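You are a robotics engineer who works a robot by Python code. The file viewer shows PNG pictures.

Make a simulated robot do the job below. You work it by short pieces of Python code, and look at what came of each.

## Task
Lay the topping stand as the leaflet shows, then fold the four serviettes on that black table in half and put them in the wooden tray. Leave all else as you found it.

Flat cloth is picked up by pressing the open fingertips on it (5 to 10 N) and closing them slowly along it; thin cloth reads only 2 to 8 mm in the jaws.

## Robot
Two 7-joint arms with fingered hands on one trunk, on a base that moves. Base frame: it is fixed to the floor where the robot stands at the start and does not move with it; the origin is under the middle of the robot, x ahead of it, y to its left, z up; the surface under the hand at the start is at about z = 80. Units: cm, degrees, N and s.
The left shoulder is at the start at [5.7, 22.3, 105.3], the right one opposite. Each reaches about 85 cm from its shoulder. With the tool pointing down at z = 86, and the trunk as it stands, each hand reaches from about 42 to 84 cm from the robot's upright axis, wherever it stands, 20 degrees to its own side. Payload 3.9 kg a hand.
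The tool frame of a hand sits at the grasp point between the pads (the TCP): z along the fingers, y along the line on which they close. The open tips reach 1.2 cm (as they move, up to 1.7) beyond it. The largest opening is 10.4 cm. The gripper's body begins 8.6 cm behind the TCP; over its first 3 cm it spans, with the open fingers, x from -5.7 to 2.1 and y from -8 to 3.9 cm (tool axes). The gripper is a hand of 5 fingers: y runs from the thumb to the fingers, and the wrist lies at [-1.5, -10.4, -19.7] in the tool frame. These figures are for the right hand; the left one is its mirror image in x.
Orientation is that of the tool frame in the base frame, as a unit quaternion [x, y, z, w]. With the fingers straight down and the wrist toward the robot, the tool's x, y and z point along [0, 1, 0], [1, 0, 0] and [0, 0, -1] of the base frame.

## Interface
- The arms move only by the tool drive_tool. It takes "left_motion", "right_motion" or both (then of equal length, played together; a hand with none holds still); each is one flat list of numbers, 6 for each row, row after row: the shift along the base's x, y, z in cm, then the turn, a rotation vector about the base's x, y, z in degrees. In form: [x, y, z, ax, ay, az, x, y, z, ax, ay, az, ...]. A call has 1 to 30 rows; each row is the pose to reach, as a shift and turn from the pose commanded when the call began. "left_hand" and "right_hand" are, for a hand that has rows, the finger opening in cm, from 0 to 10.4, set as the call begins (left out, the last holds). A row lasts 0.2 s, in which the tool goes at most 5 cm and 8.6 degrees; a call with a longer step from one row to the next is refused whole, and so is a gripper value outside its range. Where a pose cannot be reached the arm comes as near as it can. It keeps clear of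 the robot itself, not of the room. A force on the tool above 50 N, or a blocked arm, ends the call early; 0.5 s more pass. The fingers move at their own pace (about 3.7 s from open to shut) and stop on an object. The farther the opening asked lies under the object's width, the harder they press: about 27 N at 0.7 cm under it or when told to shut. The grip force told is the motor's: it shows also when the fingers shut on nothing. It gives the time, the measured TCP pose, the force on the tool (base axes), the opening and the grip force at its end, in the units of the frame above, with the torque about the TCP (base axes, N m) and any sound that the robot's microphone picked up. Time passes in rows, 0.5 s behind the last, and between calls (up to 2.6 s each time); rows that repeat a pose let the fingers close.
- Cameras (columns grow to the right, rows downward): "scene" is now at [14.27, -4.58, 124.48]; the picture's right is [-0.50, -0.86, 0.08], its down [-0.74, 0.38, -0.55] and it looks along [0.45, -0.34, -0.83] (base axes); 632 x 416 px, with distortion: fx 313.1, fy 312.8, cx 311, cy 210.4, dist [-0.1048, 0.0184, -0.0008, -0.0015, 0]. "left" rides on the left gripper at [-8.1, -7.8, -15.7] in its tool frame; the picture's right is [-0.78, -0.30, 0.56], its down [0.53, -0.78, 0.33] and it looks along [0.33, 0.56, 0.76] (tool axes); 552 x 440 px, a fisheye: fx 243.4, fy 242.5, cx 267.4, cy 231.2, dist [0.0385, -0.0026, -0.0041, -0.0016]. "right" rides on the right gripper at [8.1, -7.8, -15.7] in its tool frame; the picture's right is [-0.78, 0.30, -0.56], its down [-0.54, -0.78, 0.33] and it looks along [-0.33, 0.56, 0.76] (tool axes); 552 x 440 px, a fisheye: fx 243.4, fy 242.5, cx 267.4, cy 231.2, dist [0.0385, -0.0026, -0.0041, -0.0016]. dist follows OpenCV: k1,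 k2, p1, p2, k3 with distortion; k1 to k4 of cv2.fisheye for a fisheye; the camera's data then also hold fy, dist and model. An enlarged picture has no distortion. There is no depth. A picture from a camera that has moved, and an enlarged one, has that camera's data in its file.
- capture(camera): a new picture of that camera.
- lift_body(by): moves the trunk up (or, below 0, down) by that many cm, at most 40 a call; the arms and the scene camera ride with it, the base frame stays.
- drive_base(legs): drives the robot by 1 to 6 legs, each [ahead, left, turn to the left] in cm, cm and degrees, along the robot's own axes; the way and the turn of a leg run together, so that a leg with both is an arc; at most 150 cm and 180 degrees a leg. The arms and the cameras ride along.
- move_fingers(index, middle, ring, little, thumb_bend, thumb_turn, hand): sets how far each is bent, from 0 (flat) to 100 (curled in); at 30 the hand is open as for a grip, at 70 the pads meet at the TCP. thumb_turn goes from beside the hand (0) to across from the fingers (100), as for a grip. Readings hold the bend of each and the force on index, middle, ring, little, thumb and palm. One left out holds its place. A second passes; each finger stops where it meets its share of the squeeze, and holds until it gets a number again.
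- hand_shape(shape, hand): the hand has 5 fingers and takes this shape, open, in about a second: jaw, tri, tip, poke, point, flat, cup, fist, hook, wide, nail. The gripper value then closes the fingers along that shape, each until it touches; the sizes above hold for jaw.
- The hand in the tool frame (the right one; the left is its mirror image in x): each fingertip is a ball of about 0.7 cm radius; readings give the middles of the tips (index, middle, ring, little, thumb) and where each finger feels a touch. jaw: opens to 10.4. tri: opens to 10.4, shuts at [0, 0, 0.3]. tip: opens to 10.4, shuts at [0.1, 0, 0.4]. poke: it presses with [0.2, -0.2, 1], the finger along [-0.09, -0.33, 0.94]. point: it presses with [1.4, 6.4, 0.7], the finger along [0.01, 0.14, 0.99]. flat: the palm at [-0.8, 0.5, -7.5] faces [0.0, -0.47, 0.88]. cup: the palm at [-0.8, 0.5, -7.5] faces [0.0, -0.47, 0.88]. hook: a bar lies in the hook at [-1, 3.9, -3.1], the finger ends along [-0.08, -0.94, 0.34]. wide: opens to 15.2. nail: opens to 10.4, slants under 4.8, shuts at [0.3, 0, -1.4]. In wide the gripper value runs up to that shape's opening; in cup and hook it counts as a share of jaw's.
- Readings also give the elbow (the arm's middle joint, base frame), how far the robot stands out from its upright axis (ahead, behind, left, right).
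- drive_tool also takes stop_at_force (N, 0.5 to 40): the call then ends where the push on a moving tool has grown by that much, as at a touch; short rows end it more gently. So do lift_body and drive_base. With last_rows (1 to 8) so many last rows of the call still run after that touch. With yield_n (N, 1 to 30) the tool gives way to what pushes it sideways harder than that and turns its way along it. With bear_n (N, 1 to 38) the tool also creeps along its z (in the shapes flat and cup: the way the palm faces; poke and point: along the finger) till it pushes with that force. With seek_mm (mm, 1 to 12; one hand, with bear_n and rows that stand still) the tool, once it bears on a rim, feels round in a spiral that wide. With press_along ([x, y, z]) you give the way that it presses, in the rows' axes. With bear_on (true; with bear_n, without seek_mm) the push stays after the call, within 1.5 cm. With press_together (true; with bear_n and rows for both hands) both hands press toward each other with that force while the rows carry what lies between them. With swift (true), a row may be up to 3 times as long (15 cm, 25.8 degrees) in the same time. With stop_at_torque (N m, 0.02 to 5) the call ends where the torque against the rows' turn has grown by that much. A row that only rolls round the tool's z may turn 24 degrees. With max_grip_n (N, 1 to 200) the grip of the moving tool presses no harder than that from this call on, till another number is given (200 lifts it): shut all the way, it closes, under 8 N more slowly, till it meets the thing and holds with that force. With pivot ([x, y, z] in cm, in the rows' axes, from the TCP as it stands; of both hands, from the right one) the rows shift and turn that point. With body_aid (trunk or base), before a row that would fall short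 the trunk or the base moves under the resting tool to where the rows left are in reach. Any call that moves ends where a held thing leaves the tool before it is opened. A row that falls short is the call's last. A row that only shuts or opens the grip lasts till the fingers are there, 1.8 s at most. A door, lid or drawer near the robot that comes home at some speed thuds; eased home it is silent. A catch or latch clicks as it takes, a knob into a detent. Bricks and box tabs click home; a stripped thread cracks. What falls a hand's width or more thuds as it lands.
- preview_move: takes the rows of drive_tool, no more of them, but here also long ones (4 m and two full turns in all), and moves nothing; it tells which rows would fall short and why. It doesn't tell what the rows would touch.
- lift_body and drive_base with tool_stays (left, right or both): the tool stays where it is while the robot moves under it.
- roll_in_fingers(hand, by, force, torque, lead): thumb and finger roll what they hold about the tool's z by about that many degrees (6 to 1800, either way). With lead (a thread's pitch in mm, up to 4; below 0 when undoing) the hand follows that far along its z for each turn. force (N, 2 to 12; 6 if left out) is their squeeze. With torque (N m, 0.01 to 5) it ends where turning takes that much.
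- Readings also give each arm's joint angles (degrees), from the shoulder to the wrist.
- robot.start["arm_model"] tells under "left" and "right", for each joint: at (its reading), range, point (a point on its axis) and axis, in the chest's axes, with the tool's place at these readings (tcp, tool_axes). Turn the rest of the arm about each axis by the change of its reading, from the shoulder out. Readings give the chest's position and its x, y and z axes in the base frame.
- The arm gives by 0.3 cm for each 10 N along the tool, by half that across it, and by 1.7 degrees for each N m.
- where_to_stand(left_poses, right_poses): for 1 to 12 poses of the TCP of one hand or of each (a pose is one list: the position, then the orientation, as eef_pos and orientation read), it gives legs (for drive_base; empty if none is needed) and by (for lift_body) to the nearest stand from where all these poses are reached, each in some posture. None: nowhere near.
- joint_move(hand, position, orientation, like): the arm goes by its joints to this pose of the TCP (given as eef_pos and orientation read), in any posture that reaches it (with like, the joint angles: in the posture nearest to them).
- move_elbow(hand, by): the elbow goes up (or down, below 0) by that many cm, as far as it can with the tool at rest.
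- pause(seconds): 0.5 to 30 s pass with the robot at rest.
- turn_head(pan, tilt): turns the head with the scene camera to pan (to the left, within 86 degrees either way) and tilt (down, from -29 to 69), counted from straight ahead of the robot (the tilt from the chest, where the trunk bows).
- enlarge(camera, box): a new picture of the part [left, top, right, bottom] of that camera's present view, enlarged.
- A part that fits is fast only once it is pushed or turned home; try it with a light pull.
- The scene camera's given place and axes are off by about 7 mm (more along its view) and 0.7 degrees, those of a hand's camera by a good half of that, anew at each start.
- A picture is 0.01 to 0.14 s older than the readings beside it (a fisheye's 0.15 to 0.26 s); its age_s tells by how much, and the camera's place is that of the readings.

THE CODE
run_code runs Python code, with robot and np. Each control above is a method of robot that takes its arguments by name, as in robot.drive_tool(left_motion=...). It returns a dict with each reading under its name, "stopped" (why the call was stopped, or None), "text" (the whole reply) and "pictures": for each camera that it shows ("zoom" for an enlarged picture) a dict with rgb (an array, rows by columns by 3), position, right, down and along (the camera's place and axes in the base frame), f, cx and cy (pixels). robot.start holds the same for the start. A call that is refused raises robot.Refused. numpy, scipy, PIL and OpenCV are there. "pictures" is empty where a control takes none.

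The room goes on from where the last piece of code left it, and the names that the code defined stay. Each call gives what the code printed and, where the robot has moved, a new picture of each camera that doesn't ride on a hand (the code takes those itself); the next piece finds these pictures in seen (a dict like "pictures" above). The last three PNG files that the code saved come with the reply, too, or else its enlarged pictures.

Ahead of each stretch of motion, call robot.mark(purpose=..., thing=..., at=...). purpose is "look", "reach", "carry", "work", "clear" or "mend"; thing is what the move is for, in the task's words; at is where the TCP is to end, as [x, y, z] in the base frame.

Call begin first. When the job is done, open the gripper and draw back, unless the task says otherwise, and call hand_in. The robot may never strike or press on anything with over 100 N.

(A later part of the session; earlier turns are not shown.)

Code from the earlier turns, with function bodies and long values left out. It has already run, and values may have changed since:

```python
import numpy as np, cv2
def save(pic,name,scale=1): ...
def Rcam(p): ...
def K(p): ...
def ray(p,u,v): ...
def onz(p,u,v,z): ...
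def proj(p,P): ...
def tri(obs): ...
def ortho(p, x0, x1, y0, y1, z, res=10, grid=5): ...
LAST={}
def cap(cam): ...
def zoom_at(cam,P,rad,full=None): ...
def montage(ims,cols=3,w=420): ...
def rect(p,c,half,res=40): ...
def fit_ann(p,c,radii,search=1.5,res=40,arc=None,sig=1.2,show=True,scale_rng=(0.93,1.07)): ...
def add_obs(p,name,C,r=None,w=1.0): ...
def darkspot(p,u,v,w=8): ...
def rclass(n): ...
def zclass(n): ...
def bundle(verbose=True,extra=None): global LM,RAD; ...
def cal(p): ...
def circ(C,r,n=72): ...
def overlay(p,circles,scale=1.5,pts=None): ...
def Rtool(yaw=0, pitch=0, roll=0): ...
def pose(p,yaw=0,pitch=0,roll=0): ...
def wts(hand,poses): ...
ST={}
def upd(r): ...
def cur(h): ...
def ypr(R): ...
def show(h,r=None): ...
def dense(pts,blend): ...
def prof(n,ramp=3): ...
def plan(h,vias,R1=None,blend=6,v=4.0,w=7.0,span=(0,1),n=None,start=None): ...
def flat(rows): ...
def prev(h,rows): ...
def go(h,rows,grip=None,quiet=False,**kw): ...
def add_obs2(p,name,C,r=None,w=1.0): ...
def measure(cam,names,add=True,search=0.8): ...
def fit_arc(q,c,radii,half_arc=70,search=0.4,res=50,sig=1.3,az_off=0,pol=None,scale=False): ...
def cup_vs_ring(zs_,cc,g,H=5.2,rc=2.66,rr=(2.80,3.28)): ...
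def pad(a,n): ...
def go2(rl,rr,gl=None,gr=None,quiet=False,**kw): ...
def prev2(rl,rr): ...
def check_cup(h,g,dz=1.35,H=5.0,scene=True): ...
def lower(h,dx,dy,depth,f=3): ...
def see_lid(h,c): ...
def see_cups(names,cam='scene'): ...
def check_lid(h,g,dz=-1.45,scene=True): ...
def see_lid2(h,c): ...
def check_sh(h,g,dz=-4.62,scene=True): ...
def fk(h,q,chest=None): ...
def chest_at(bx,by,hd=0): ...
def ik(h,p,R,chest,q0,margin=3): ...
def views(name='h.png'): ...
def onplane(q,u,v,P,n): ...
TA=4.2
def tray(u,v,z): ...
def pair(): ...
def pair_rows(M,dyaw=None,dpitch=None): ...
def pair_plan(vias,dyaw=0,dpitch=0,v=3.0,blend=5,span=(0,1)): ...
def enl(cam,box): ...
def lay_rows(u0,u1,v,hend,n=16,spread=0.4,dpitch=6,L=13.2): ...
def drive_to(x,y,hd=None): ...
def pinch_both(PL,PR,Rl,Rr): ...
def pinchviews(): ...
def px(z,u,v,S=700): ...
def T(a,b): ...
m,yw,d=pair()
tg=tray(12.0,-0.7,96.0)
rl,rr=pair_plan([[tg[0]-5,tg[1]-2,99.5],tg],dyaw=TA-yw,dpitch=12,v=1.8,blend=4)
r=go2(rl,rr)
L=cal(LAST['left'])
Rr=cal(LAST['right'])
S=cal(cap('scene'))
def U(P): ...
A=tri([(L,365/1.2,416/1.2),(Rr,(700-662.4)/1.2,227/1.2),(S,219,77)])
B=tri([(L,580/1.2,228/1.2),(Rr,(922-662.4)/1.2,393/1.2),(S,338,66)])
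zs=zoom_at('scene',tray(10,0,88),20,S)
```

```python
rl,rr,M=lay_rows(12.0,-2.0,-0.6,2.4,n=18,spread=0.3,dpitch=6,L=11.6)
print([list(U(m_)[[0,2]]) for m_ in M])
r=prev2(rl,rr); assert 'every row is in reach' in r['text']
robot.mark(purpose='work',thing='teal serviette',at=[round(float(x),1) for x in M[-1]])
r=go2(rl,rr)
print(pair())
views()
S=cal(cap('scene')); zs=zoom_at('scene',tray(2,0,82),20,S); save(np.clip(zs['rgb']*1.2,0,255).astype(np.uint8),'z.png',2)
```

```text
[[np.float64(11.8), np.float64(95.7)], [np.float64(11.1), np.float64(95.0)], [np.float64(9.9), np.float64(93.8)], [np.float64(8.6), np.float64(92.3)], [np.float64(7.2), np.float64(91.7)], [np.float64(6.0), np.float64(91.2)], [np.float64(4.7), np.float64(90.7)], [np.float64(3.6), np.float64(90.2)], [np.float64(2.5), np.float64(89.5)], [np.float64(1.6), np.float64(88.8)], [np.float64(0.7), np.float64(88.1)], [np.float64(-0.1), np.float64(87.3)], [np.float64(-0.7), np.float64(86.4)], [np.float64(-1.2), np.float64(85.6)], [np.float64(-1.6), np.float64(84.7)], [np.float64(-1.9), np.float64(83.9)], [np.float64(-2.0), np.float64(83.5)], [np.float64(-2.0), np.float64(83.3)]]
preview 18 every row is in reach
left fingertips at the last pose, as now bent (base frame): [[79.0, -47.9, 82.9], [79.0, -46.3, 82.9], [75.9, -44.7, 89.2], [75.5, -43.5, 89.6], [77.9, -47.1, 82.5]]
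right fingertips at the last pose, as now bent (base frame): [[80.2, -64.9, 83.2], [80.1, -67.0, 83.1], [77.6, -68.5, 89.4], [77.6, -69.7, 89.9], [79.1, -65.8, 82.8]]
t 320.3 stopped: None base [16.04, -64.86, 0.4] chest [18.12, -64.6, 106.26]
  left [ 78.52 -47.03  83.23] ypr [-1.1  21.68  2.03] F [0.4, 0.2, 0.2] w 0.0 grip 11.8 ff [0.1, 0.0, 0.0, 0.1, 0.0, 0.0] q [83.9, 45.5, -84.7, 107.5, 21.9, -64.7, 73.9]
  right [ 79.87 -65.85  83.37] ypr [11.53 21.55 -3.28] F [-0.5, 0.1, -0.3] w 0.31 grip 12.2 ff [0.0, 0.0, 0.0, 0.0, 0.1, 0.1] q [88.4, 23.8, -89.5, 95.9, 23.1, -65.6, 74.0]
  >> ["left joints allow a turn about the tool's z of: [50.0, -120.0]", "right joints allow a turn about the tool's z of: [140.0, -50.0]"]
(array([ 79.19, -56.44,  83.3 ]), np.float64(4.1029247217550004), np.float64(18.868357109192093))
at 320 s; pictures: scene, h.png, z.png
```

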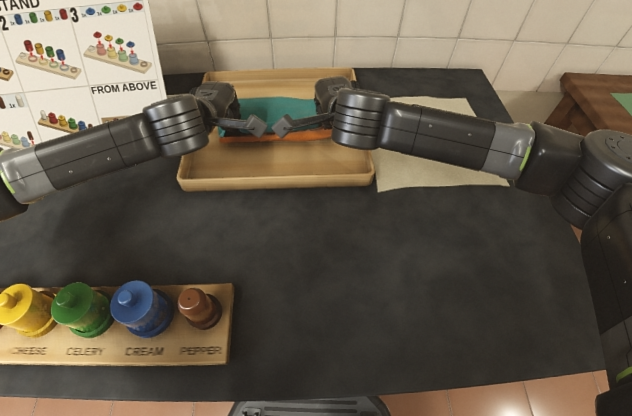

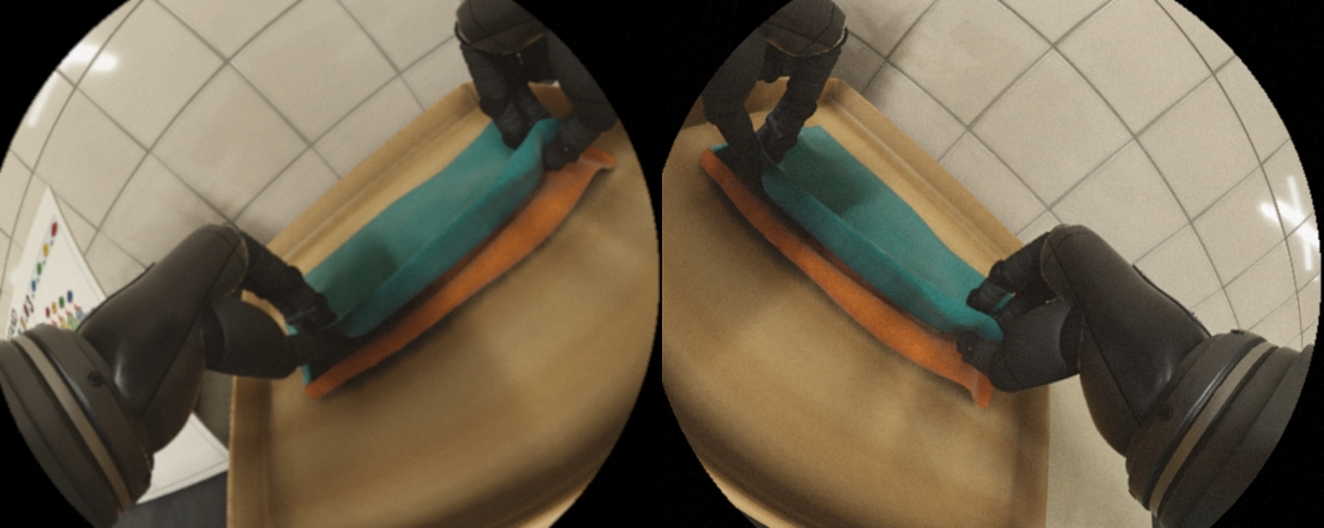

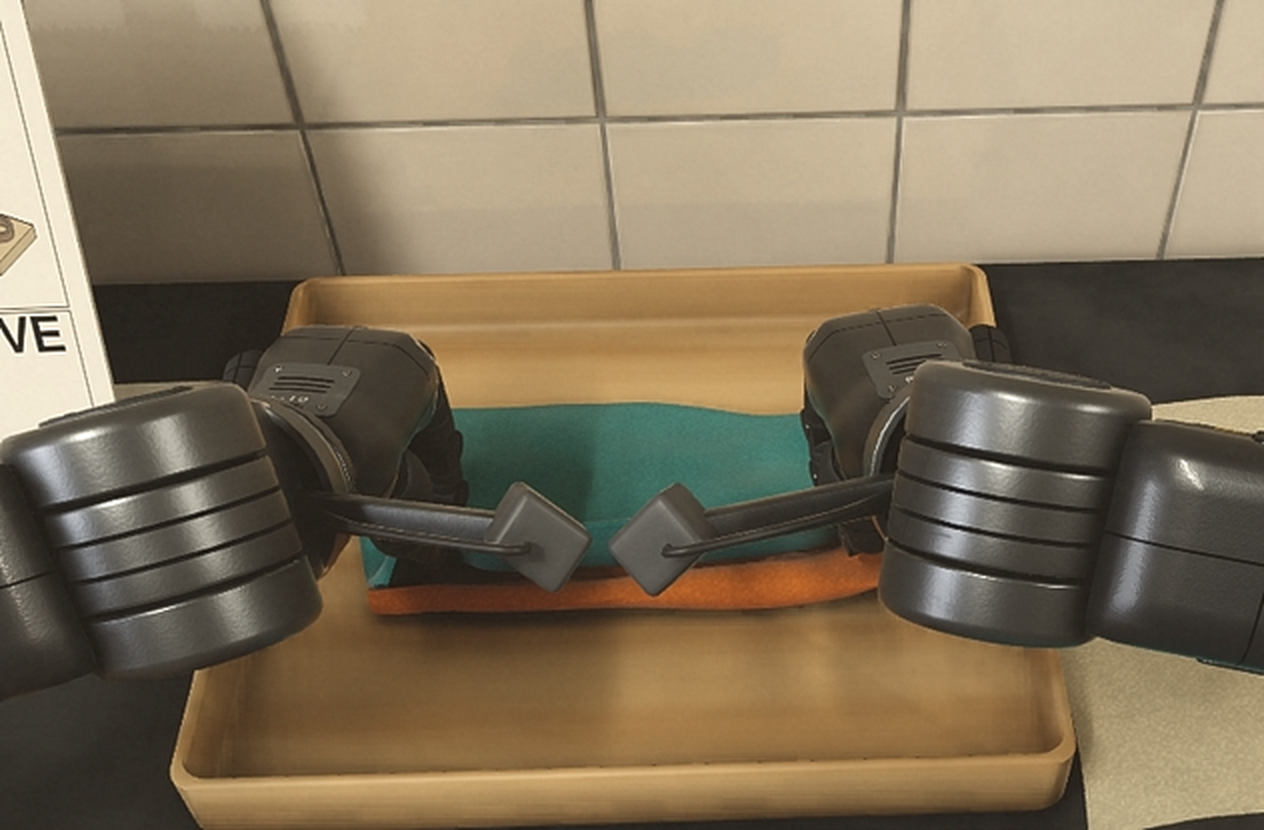

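```python
for u_,v_ in [(470,408),(560,404),(660,403),(780,415)]: print(U(onz(zs,u_/2,v_/2,81.5)))
for u_,v_ in [(375,612),(600,610),(780,607)]: print('orange near',U(onz(zs,u_/2,v_/2,81.0)))
for u_,v_ in [(600,568),(760,558)]: print('teal bottom',U(onz(zs,u_/2,v_/2,81.9)))
zz=[zoom_at('left',tray(1,-9,82),8,cal(LAST['left'])),zoom_at('right',tray(1,9,82),8,cal(LAST['right'])),zoom_at('left',tray(1,9,82),8,cal(LAST['left'])),zoom_at('right',tray(1,-9,82),8,cal(LAST['right']))]
save(np.clip(montage(zz,2,600)*1.4,0,255).astype(np.uint8),'z.png')
```

```text
[ 7.3  8.5 81.5]
[ 7.4  4.2 81.5]
[ 7.3 -0.5 81.5]
[ 6.2 -6.2 81.5]
orange near [-5.5 11.5 81. ]
orange near [-5.8  1.9 81. ]
orange near [-5.9 -5.9 81. ]
teal bottom [-4.2  1.8 81.9]
teal bottom [-3.9 -5.1 81.9]
at 320 s; pictures: z.png
```

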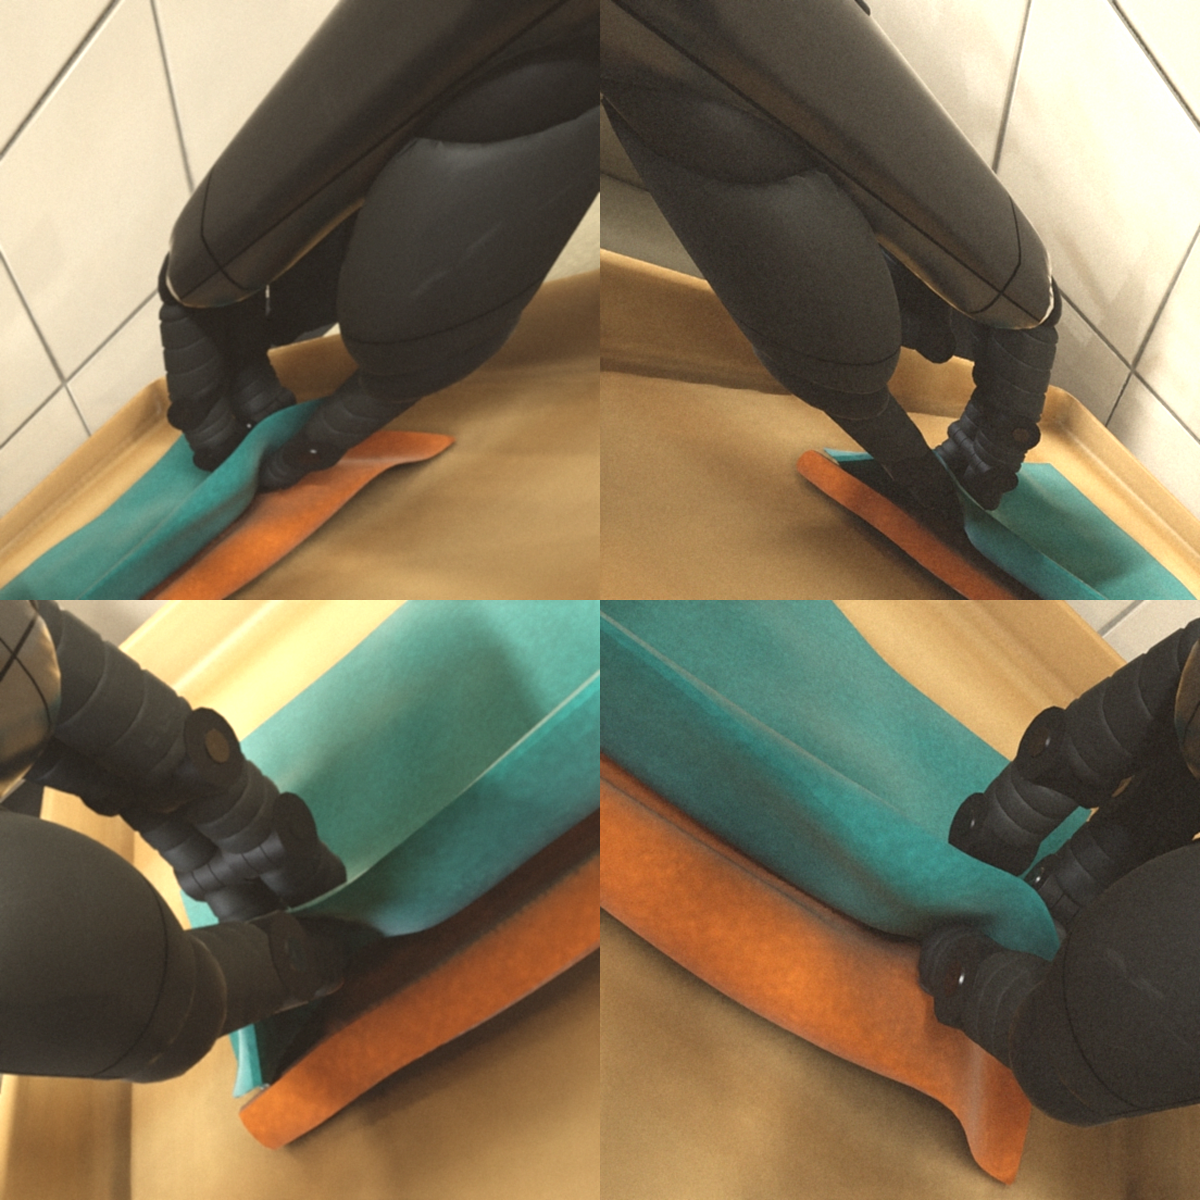

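```python
m,yw,d=pair()
M=np.array([tray(-2.0-1.9*s,-0.6,83.3+0.35*s) for s in (0.25,0.6,0.88,1,1)])
rl,rr=pair_rows(M)
r=go2(rl,rr,quiet=True)
robot.mark(purpose='clear',thing='teal serviette',at=[round(float(x),1) for x in tray(-11,-0.6,88)])
M=np.array([tray(a,-0.6,b) for a,b in [(-3.9,83.7),(-3.9,83.8),(-4.0,83.9),(-4.3,84.0),(-4.9,84.0),(-5.8,84.0),(-6.8,84.1),(-7.9,84.3),(-9.0,84.9),(-10,86),(-10.7,87.5),(-11,88.5)]])
rl,rr=pair_rows(M)
r=go2(rl,rr,3.0,3.0)
views()
S=cal(cap('scene')); zs=zoom_at('scene',tray(2,0,82),20,S); save(np.clip(zs['rgb']*1.2,0,255).astype(np.uint8),'z.png',2)
```

```text
t 325.3 stopped: None base [16.04, -64.86, 0.4] chest [18.1, -64.6, 106.21]
  left [ 69.62 -47.7   88.45] ypr [-1.1  21.68  2.03] F [0.3, 0.7, 0.1] w 2.95 grip 0.1 ff [0.1, 0.0, 0.0, 0.0, 0.0, 0.0] q [88.6, 51.8, -83.3, 128.4, 26.3, -79.4, 77.8]
  right [ 70.98 -66.5   88.57] ypr [11.53 21.55 -3.28] F [0.0, -0.5, 0.0] w 3.02 grip 0.0 ff [0.0, 0.0, 0.1, 0.0, 0.0, 0.0] q [92.3, 28.7, -87.0, 117.2, 26.6, -81.9, 78.3]
  >> ["left joints allow a turn about the tool's z of: [240.0, -90.0]", "right joints allow a turn about the tool's z of: [100.0, -230.0]"]
at 325 s; pictures: scene, h.png, z.png
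```

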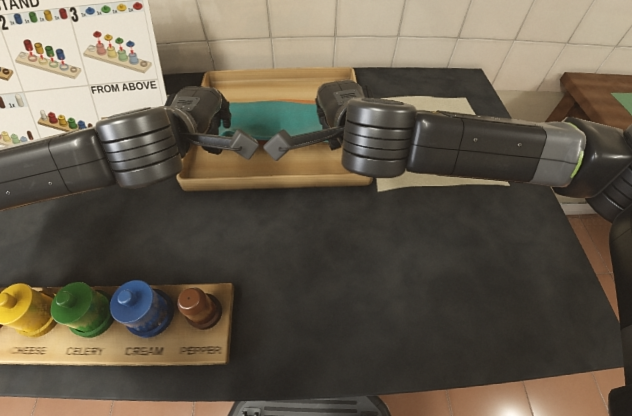

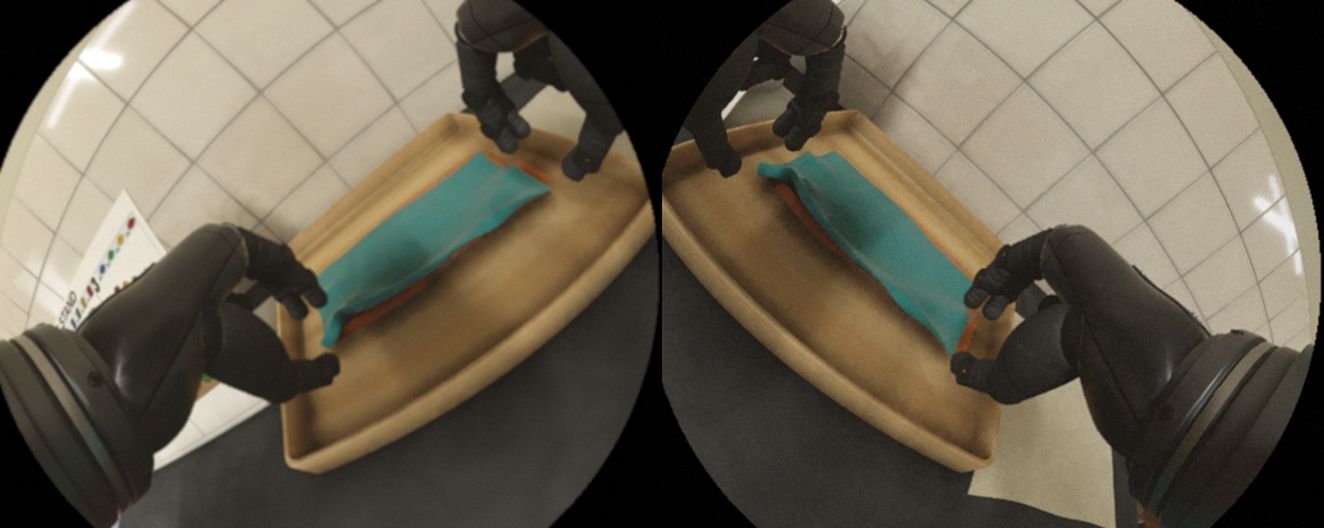

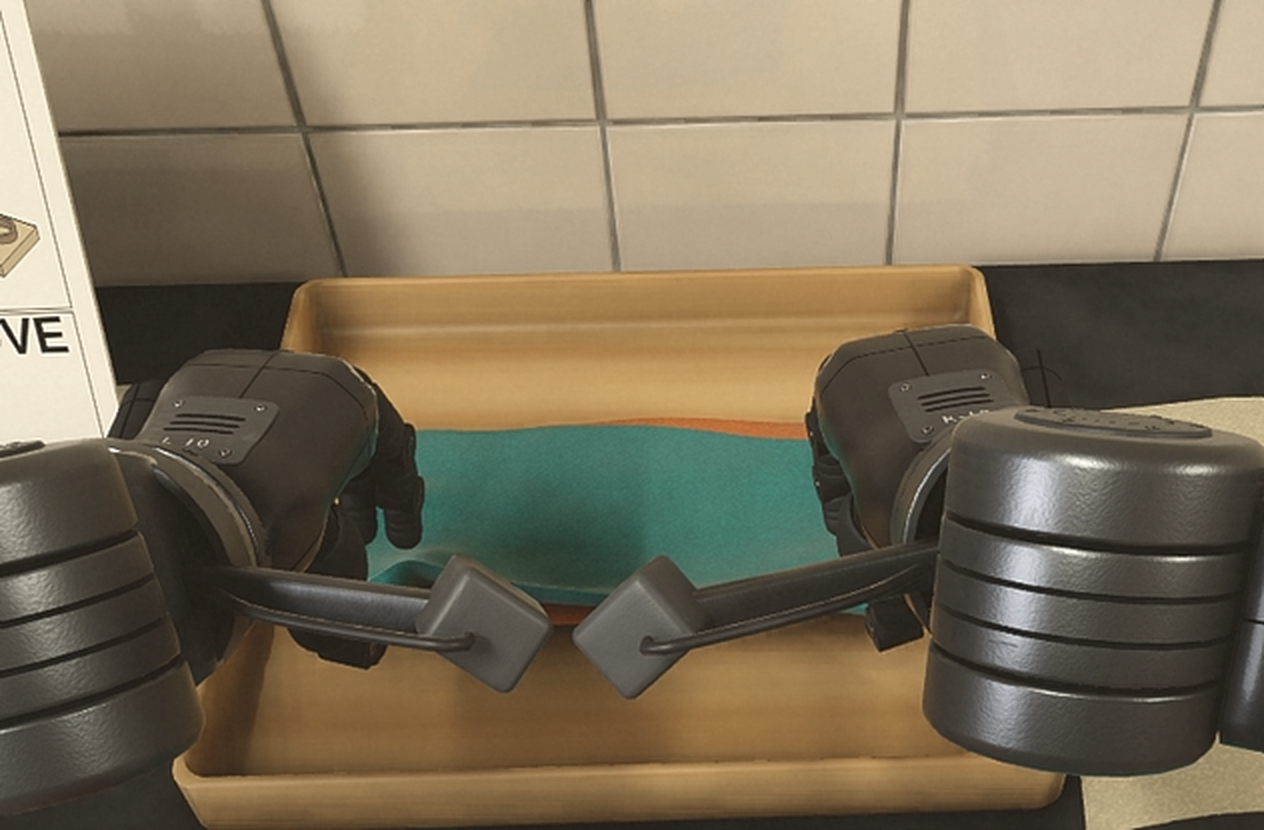

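```python
zz=[zoom_at('left',tray(0,-10,82),9,cal(LAST['left'])),zoom_at('right',tray(0,10,82),9,cal(LAST['right'])),zoom_at('left',tray(0,8,82),9,cal(LAST['left'])),zoom_at('right',tray(0,-8,82),9,cal(LAST['right']))]
save(np.clip(montage(zz,2,650)*1.4,0,255).astype(np.uint8),'z.png')
```

```text
at 325 s; pictures: z.png
```

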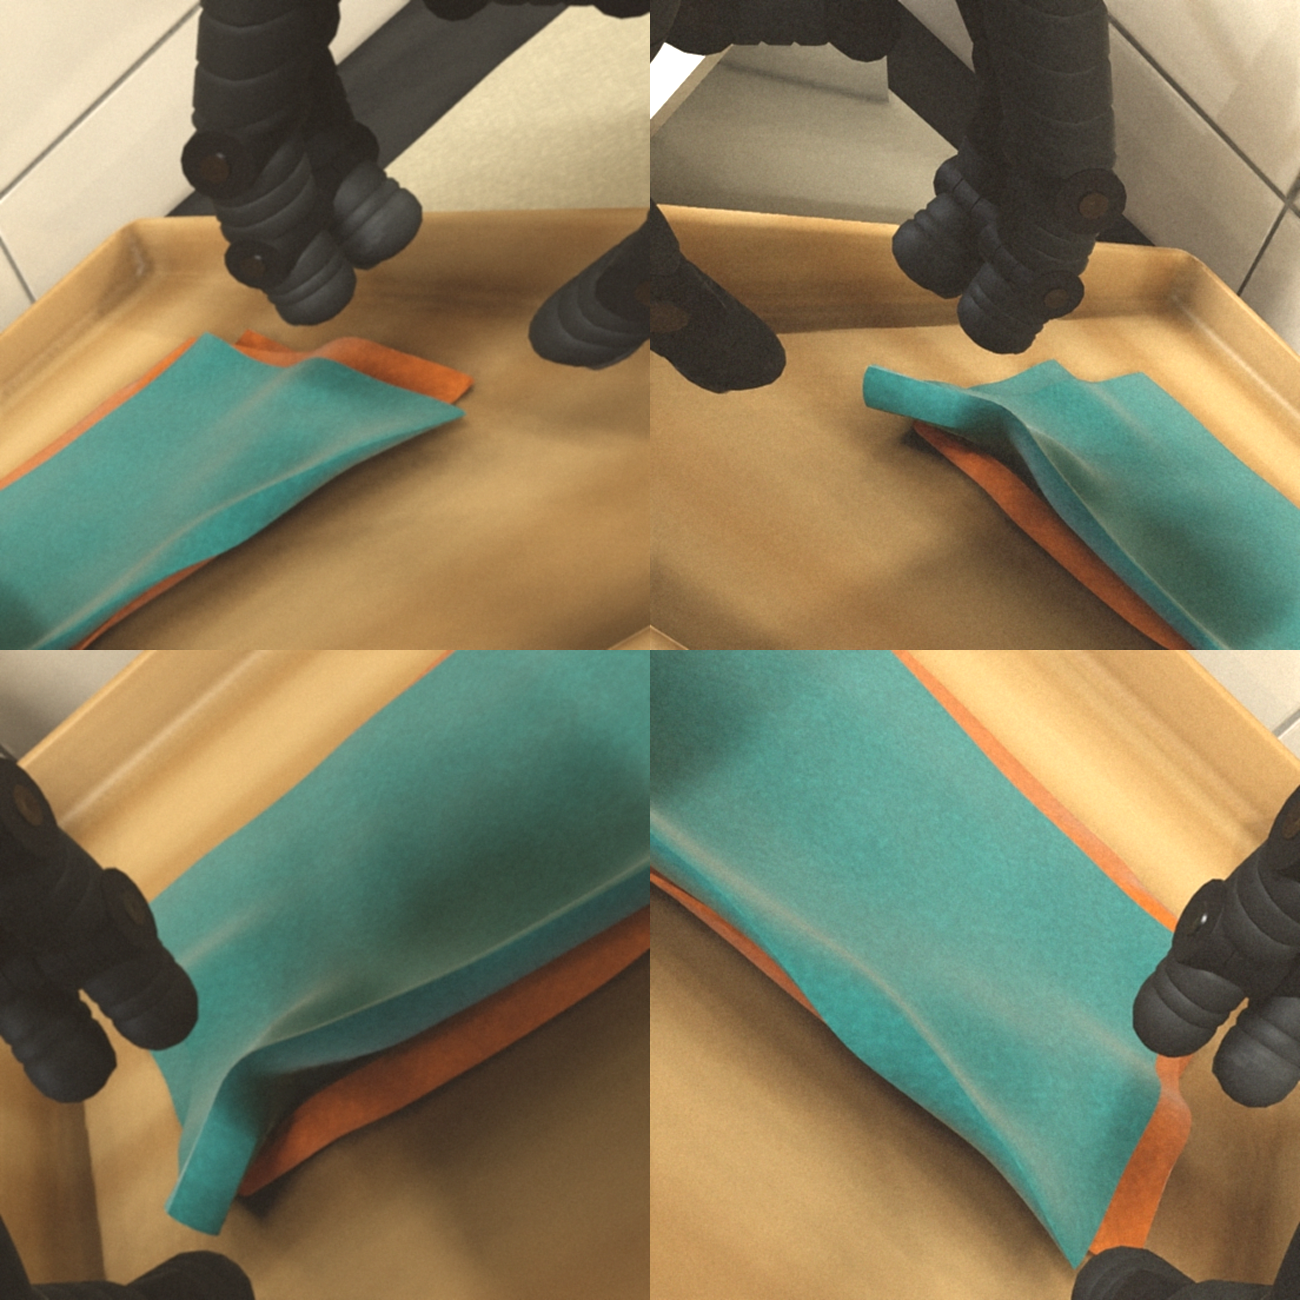

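```python
Rl=Rtool(5-3.5,1.5,0); Rr_=Rtool(5+3.5,1.5,0)
PL=np.array([78.3,-77.7,85.8]); PR=np.array([80.0,-97.4,85.8])
rl=plan('left',[[76.5,-72,88.8],PL],Rl,v=3.5,blend=5); 
rr=plan('right',[[78.1,-91.5,88.8],PR],Rr_,n=len(rl),blend=5)
print(len(rl))
r=prev2(rl,rr); assert 'every row is in reach' in r['text']
robot.mark(purpose='reach',thing='cream serviette',at=[79.1,-87.5,81.2])
r=go2(rl,rr,7.6,7.6)
print(ST['left_fingertips'],ST['right_fingertips'])
views()
L=cal(LAST['left']); Rr=cal(LAST['right']); S=cal(cap('scene'))
ims=[ortho(q,60,98,-106,-69,80.4,res=16) for q in (L,Rr)]
save(np.hstack(ims),'o.png')
zs=zoom_at('scene',[78,-75,81],30,S); save(np.clip(zs['rgb']*1.2,0,255).astype(np.uint8),'z.png',2)
```

```text
13
preview 13 every row is in reach
left fingertips at the last pose, as now bent (base frame): [[80.6, -78.4, 85.4], [80.6, -76.7, 85.4], [77.4, -75.2, 91.3], [77.3, -74.0, 91.9], [75.9, -77.7, 85.4]]
right fingertips at the last pose, as now bent (base frame): [[82.1, -96.2, 85.4], [82.3, -97.8, 85.4], [79.5, -100.0, 91.2], [79.6, -101.1, 91.9], [77.7, -97.7, 85.4]]
t 329.2 stopped: None base [16.04, -64.86, 0.4] chest [18.14, -64.9, 106.27]
  left [ 78.31 -77.6   85.75] ypr [1.3  1.38 0.23] F [0.2, 0.0, -0.1] w 7.88 grip 0.0 ff [0.0, 0.1, 0.0, 0.0, 0.0, 0.0] q [95.0, -8.7, -83.6, 59.7, 46.8, -80.3, 70.7]
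  right [ 80.   -97.32  85.78] ypr [8.44 1.65 0.37] F [0.2, 0.0, 0.0] w 7.67 grip 0.1 ff [0.0, 0.1, 0.1, 0.0, 0.1, 0.0] q [94.4, 56.9, -83.5, 85.6, 72.1, -56.2, 25.0]
  >> ["left joints allow a turn about the tool's z of: [90.0, -30.0]", "right joints allow a turn about the tool's z of: [130.0, -80.0]"]
[[-0.83, 4.54, 0.44], [0.85, 4.49, 0.43], [2.5, -0.68, -5.58], [3.66, -0.82, -6.14], [-0.07, -4.59, 0.32]] [[0.88, 4.51, 0.39], [-0.79, 4.4, 0.43], [-2.5, -0.68, -5.55], [-3.54, -0.81, -6.16], [-0.08, -4.59, 0.29]]
at 329 s; pictures: scene, h.png, o.png, z.png
```

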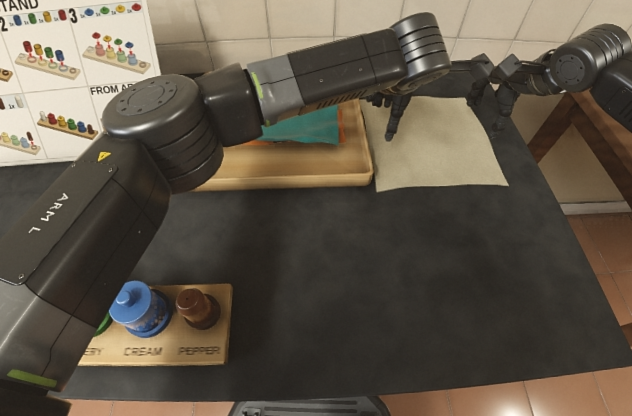

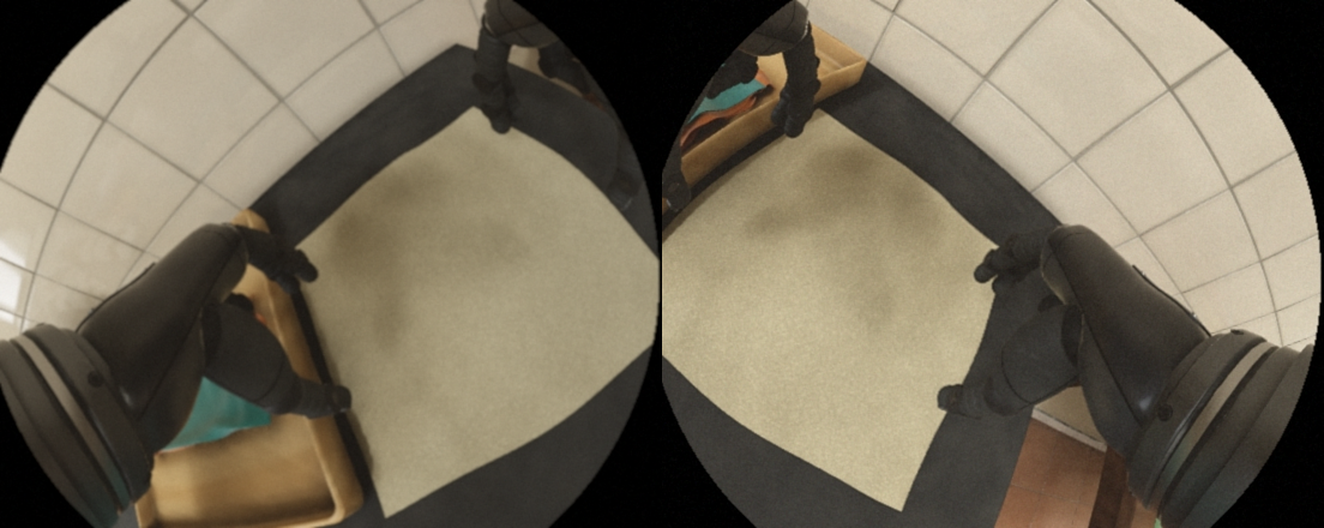

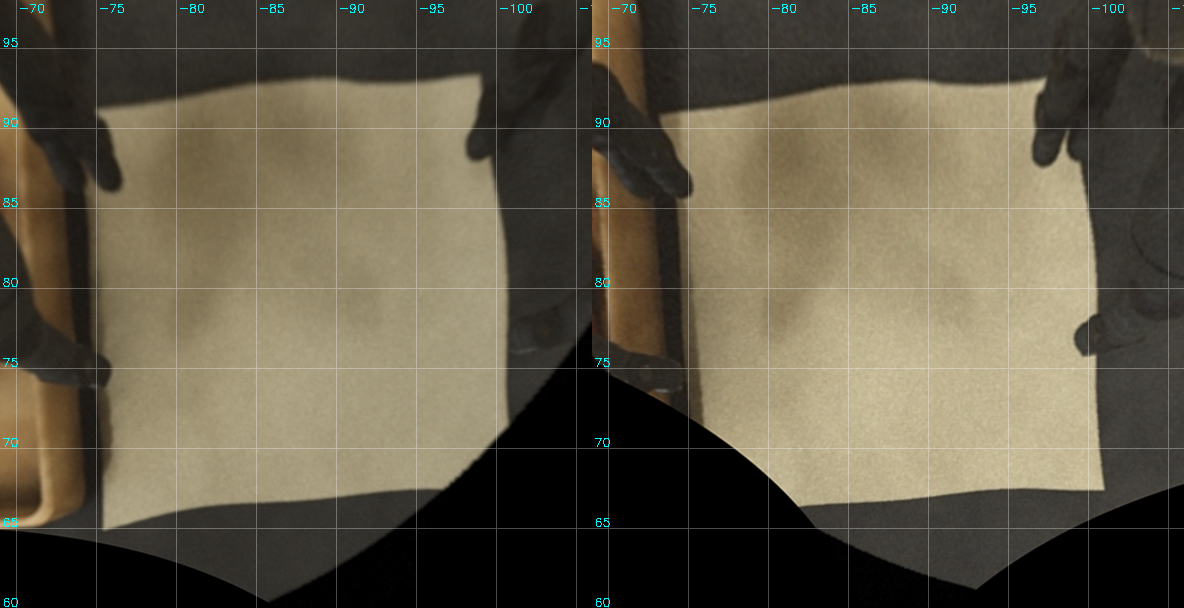

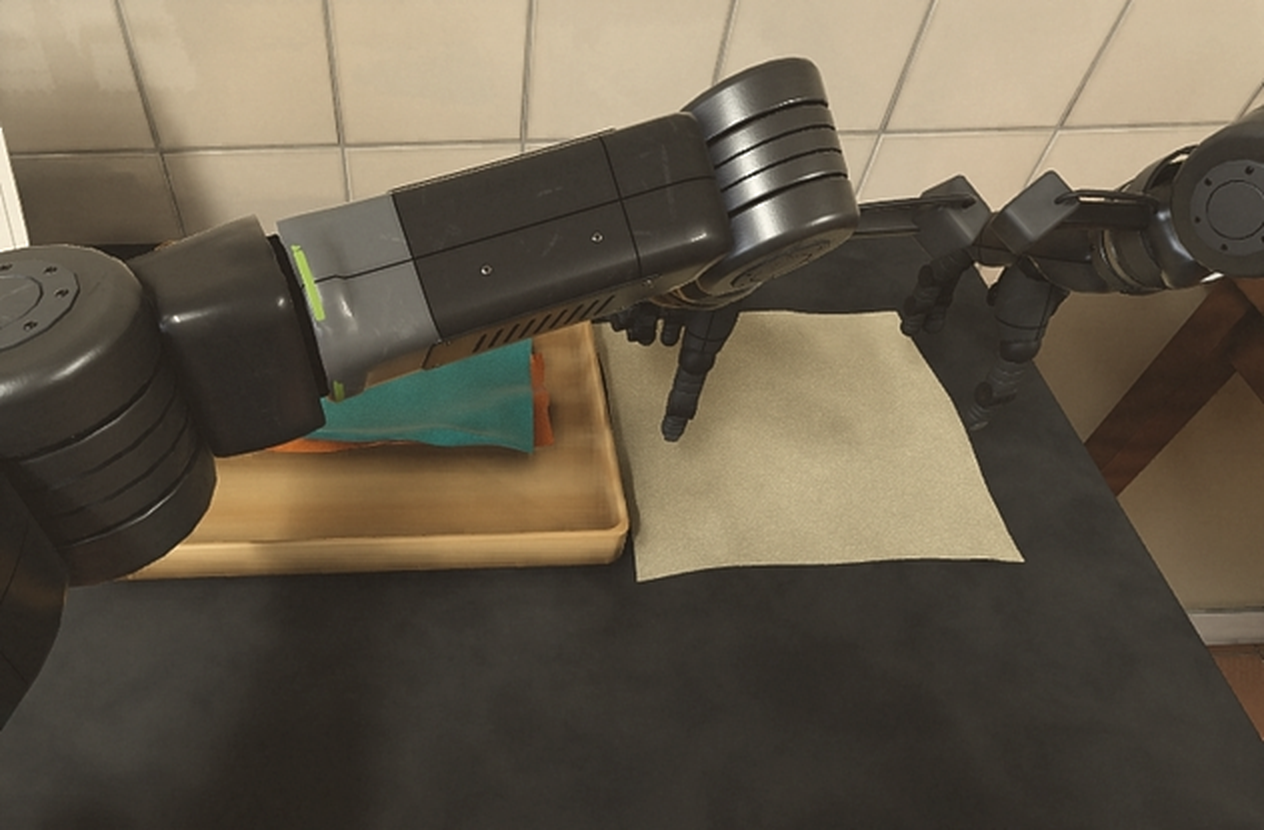

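```python
PL=np.array([78.6,-78.1,81.75]); PR=np.array([80.25,-97.6,81.75])
rl=plan('left',[PL],Rl,v=1.6); rr=plan('right',[PR],Rr_,n=len(rl))
r=prev2(rl,rr); assert 'every row is in reach' in r['text']
r=go2(rl,rr,quiet=True)
Zp=np.array([[0,0,-0.25,0,0,0]]+[[0,0,-0.4,0,0,0]]*4); r=go2(Zp,Zp,bear_n=6)
print(ST['left_fingertips'],ST['right_fingertips'])
robot.mark(purpose='work',thing='cream serviette',at=[79.4,-87.8,81.2])
Z0=np.zeros((4,6)); r=go2(Z0,Z0,2.0,2.0,bear_n=6,max_grip_n=20)
print(ST['left_fingertips'],ST['right_fingertips'])
pinchviews()
```

```text
preview 4 every row is in reach
left fingertips at the last pose, as now bent (base frame): [[83.2, -78.8, 81.4], [83.1, -77.1, 81.5], [77.7, -75.7, 87.3], [77.5, -74.5, 87.9], [74.0, -78.3, 81.3]]
right fingertips at the last pose, as now bent (base frame): [[84.6, -96.1, 81.5], [84.8, -97.8, 81.5], [79.8, -100.3, 87.2], [79.8, -101.4, 87.9], [75.7, -98.3, 81.3]]
t 331.6 stopped: None base [16.04, -64.86, 0.4] chest [17.98, -64.84, 106.27]
  left [ 78.67 -78.11  81.27] ypr [ 1.62  1.21 -0.26] F [0.9, 0.4, 7.0] w 7.79 grip 0.1 ff [0.0, 0.0, 0.0, 0.1, 1.0, 0.1] q [90.4, -10.4, -85.2, 55.6, 43.5, -76.1, 71.4]
  right [ 80.3  -97.61  81.21] ypr [8.28 1.31 0.07] F [-0.3, -0.3, 7.3] w 7.58 grip 0.1 ff [0.0, 0.0, 0.0, 0.0, 0.0, 0.0] q [89.4, 55.7, -84.1, 83.1, 69.6, -51.5, 24.9]
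  >> ["left joints allow a turn about the tool's z of: [90.0, -20.0]", "right joints allow a turn about the tool's z of: [130.0, -80.0]"]
[[-0.83, 4.54, 0.44], [0.85, 4.49, 0.43], [2.5, -0.68, -5.58], [3.66, -0.82, -6.14], [-0.07, -4.59, 0.32]] [[0.88, 4.51, 0.39], [-0.79, 4.4, 0.43], [-2.5, -0.68, -5.55], [-3.54, -0.81, -6.16], [0.02, -4.7, 0.37]]
t 335.2 stopped: None base [16.04, -64.86, 0.4] chest [18.02, -64.83, 106.28]
  left [ 78.76 -78.07  81.24] ypr [ 1.78  1.94 -0.19] F [2.4, 0.5, 7.2] w 0.29 grip 0.5 ff [0.0, 0.0, 0.1, 0.0, 4.3, 0.1] q [90.3, -10.3, -85.3, 56.2, 42.7, -76.1, 72.1]
  right [ 80.41 -97.6   81.37] ypr [8.44 2.11 0.01] F [2.6, 0.2, 7.2] w 0.0 grip 0.9 ff [0.1, 0.1, 0.1, 0.0, 0.0, 0.1] q [89.2, 56.0, -83.9, 83.6, 69.0, -50.9, 25.3]
  >> ["left joints allow a turn about the tool's z of: [90.0, -20.0]", "right joints allow a turn about the tool's z of: [130.0, -80.0]"]
[[-0.87, 0.28, 0.51], [0.85, 0.25, 0.4], [2.57, -0.64, -5.83], [3.55, -0.87, -6.35], [-0.07, -1.17, 0.22]] [[0.9, 0.25, 0.47], [-0.9, 0.11, 0.33], [-2.48, -0.72, -5.62], [-3.62, -0.75, -6.23], [0.07, -1.32, 0.32]]
at 336 s; pictures: scene, h.png, z.png
```

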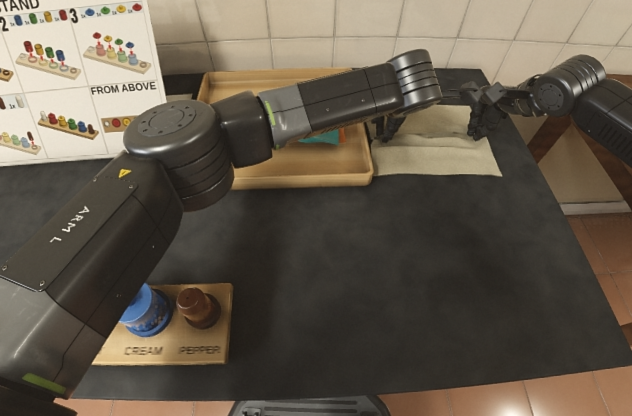

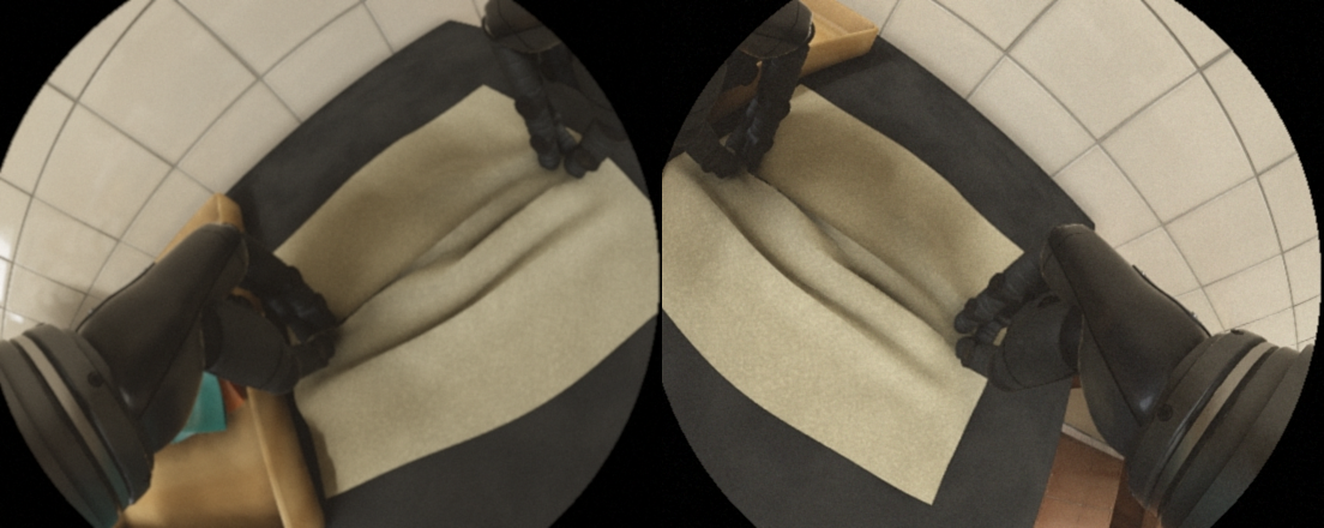

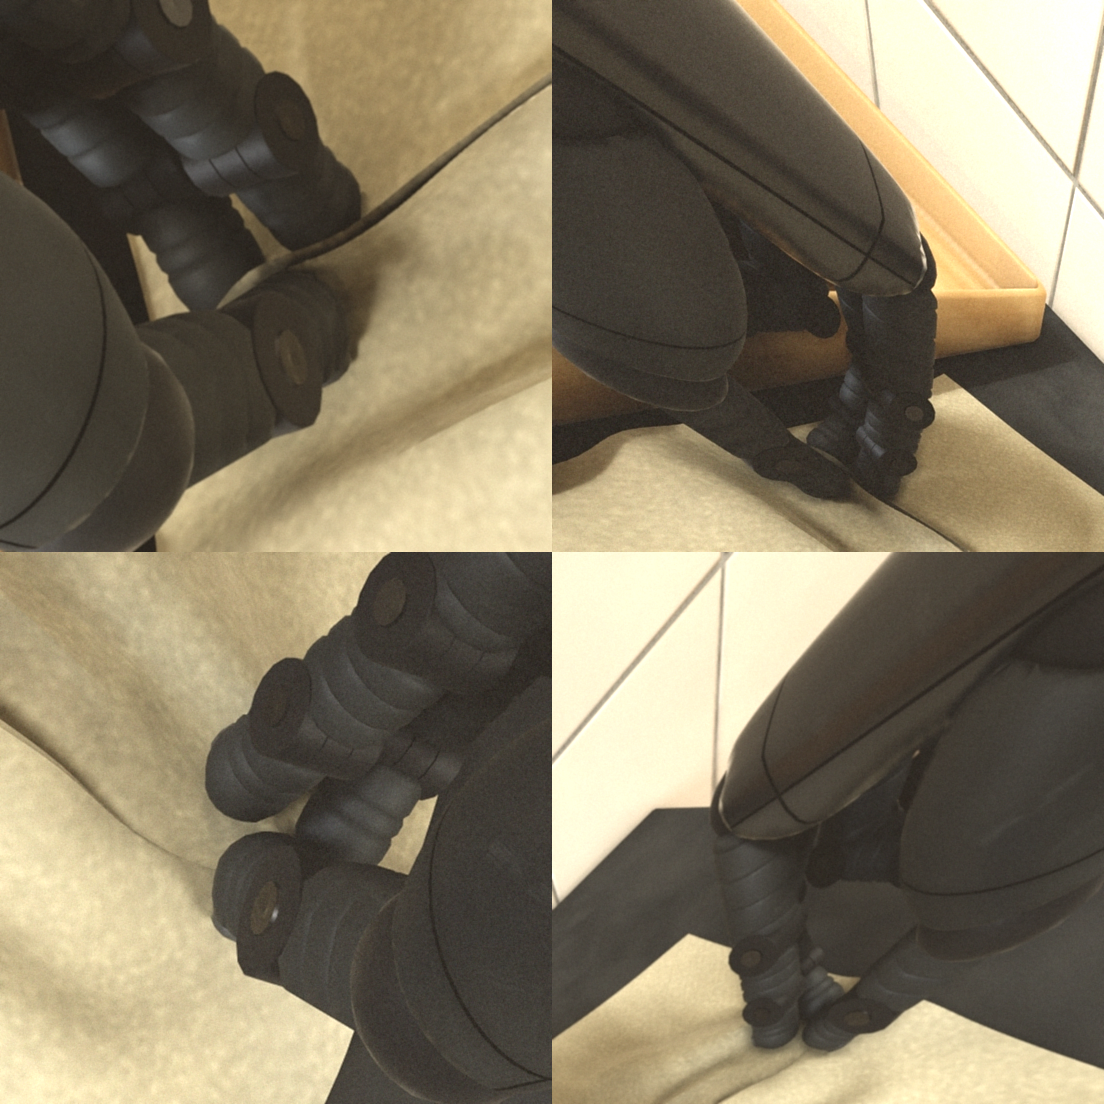

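```python
L=cal(LAST['left']); Rr=cal(LAST['right'])
ims=[ortho(q,62,96,-105,-71,80.4,res=19) for q in (L,Rr)]
save(np.hstack(ims),'o.png')
zz=[zoom_at('left',[80,-94,81],8,L),zoom_at('right',[79,-81,81],8,Rr),zoom_at('right',[80,-94,81],8,Rr),zoom_at('left',[79,-81,81],8,L)]
save(np.clip(montage(zz,2,650)*1.15,0,255).astype(np.uint8),'z.png')
```

```text
at 336 s; pictures: o.png, z.png
```

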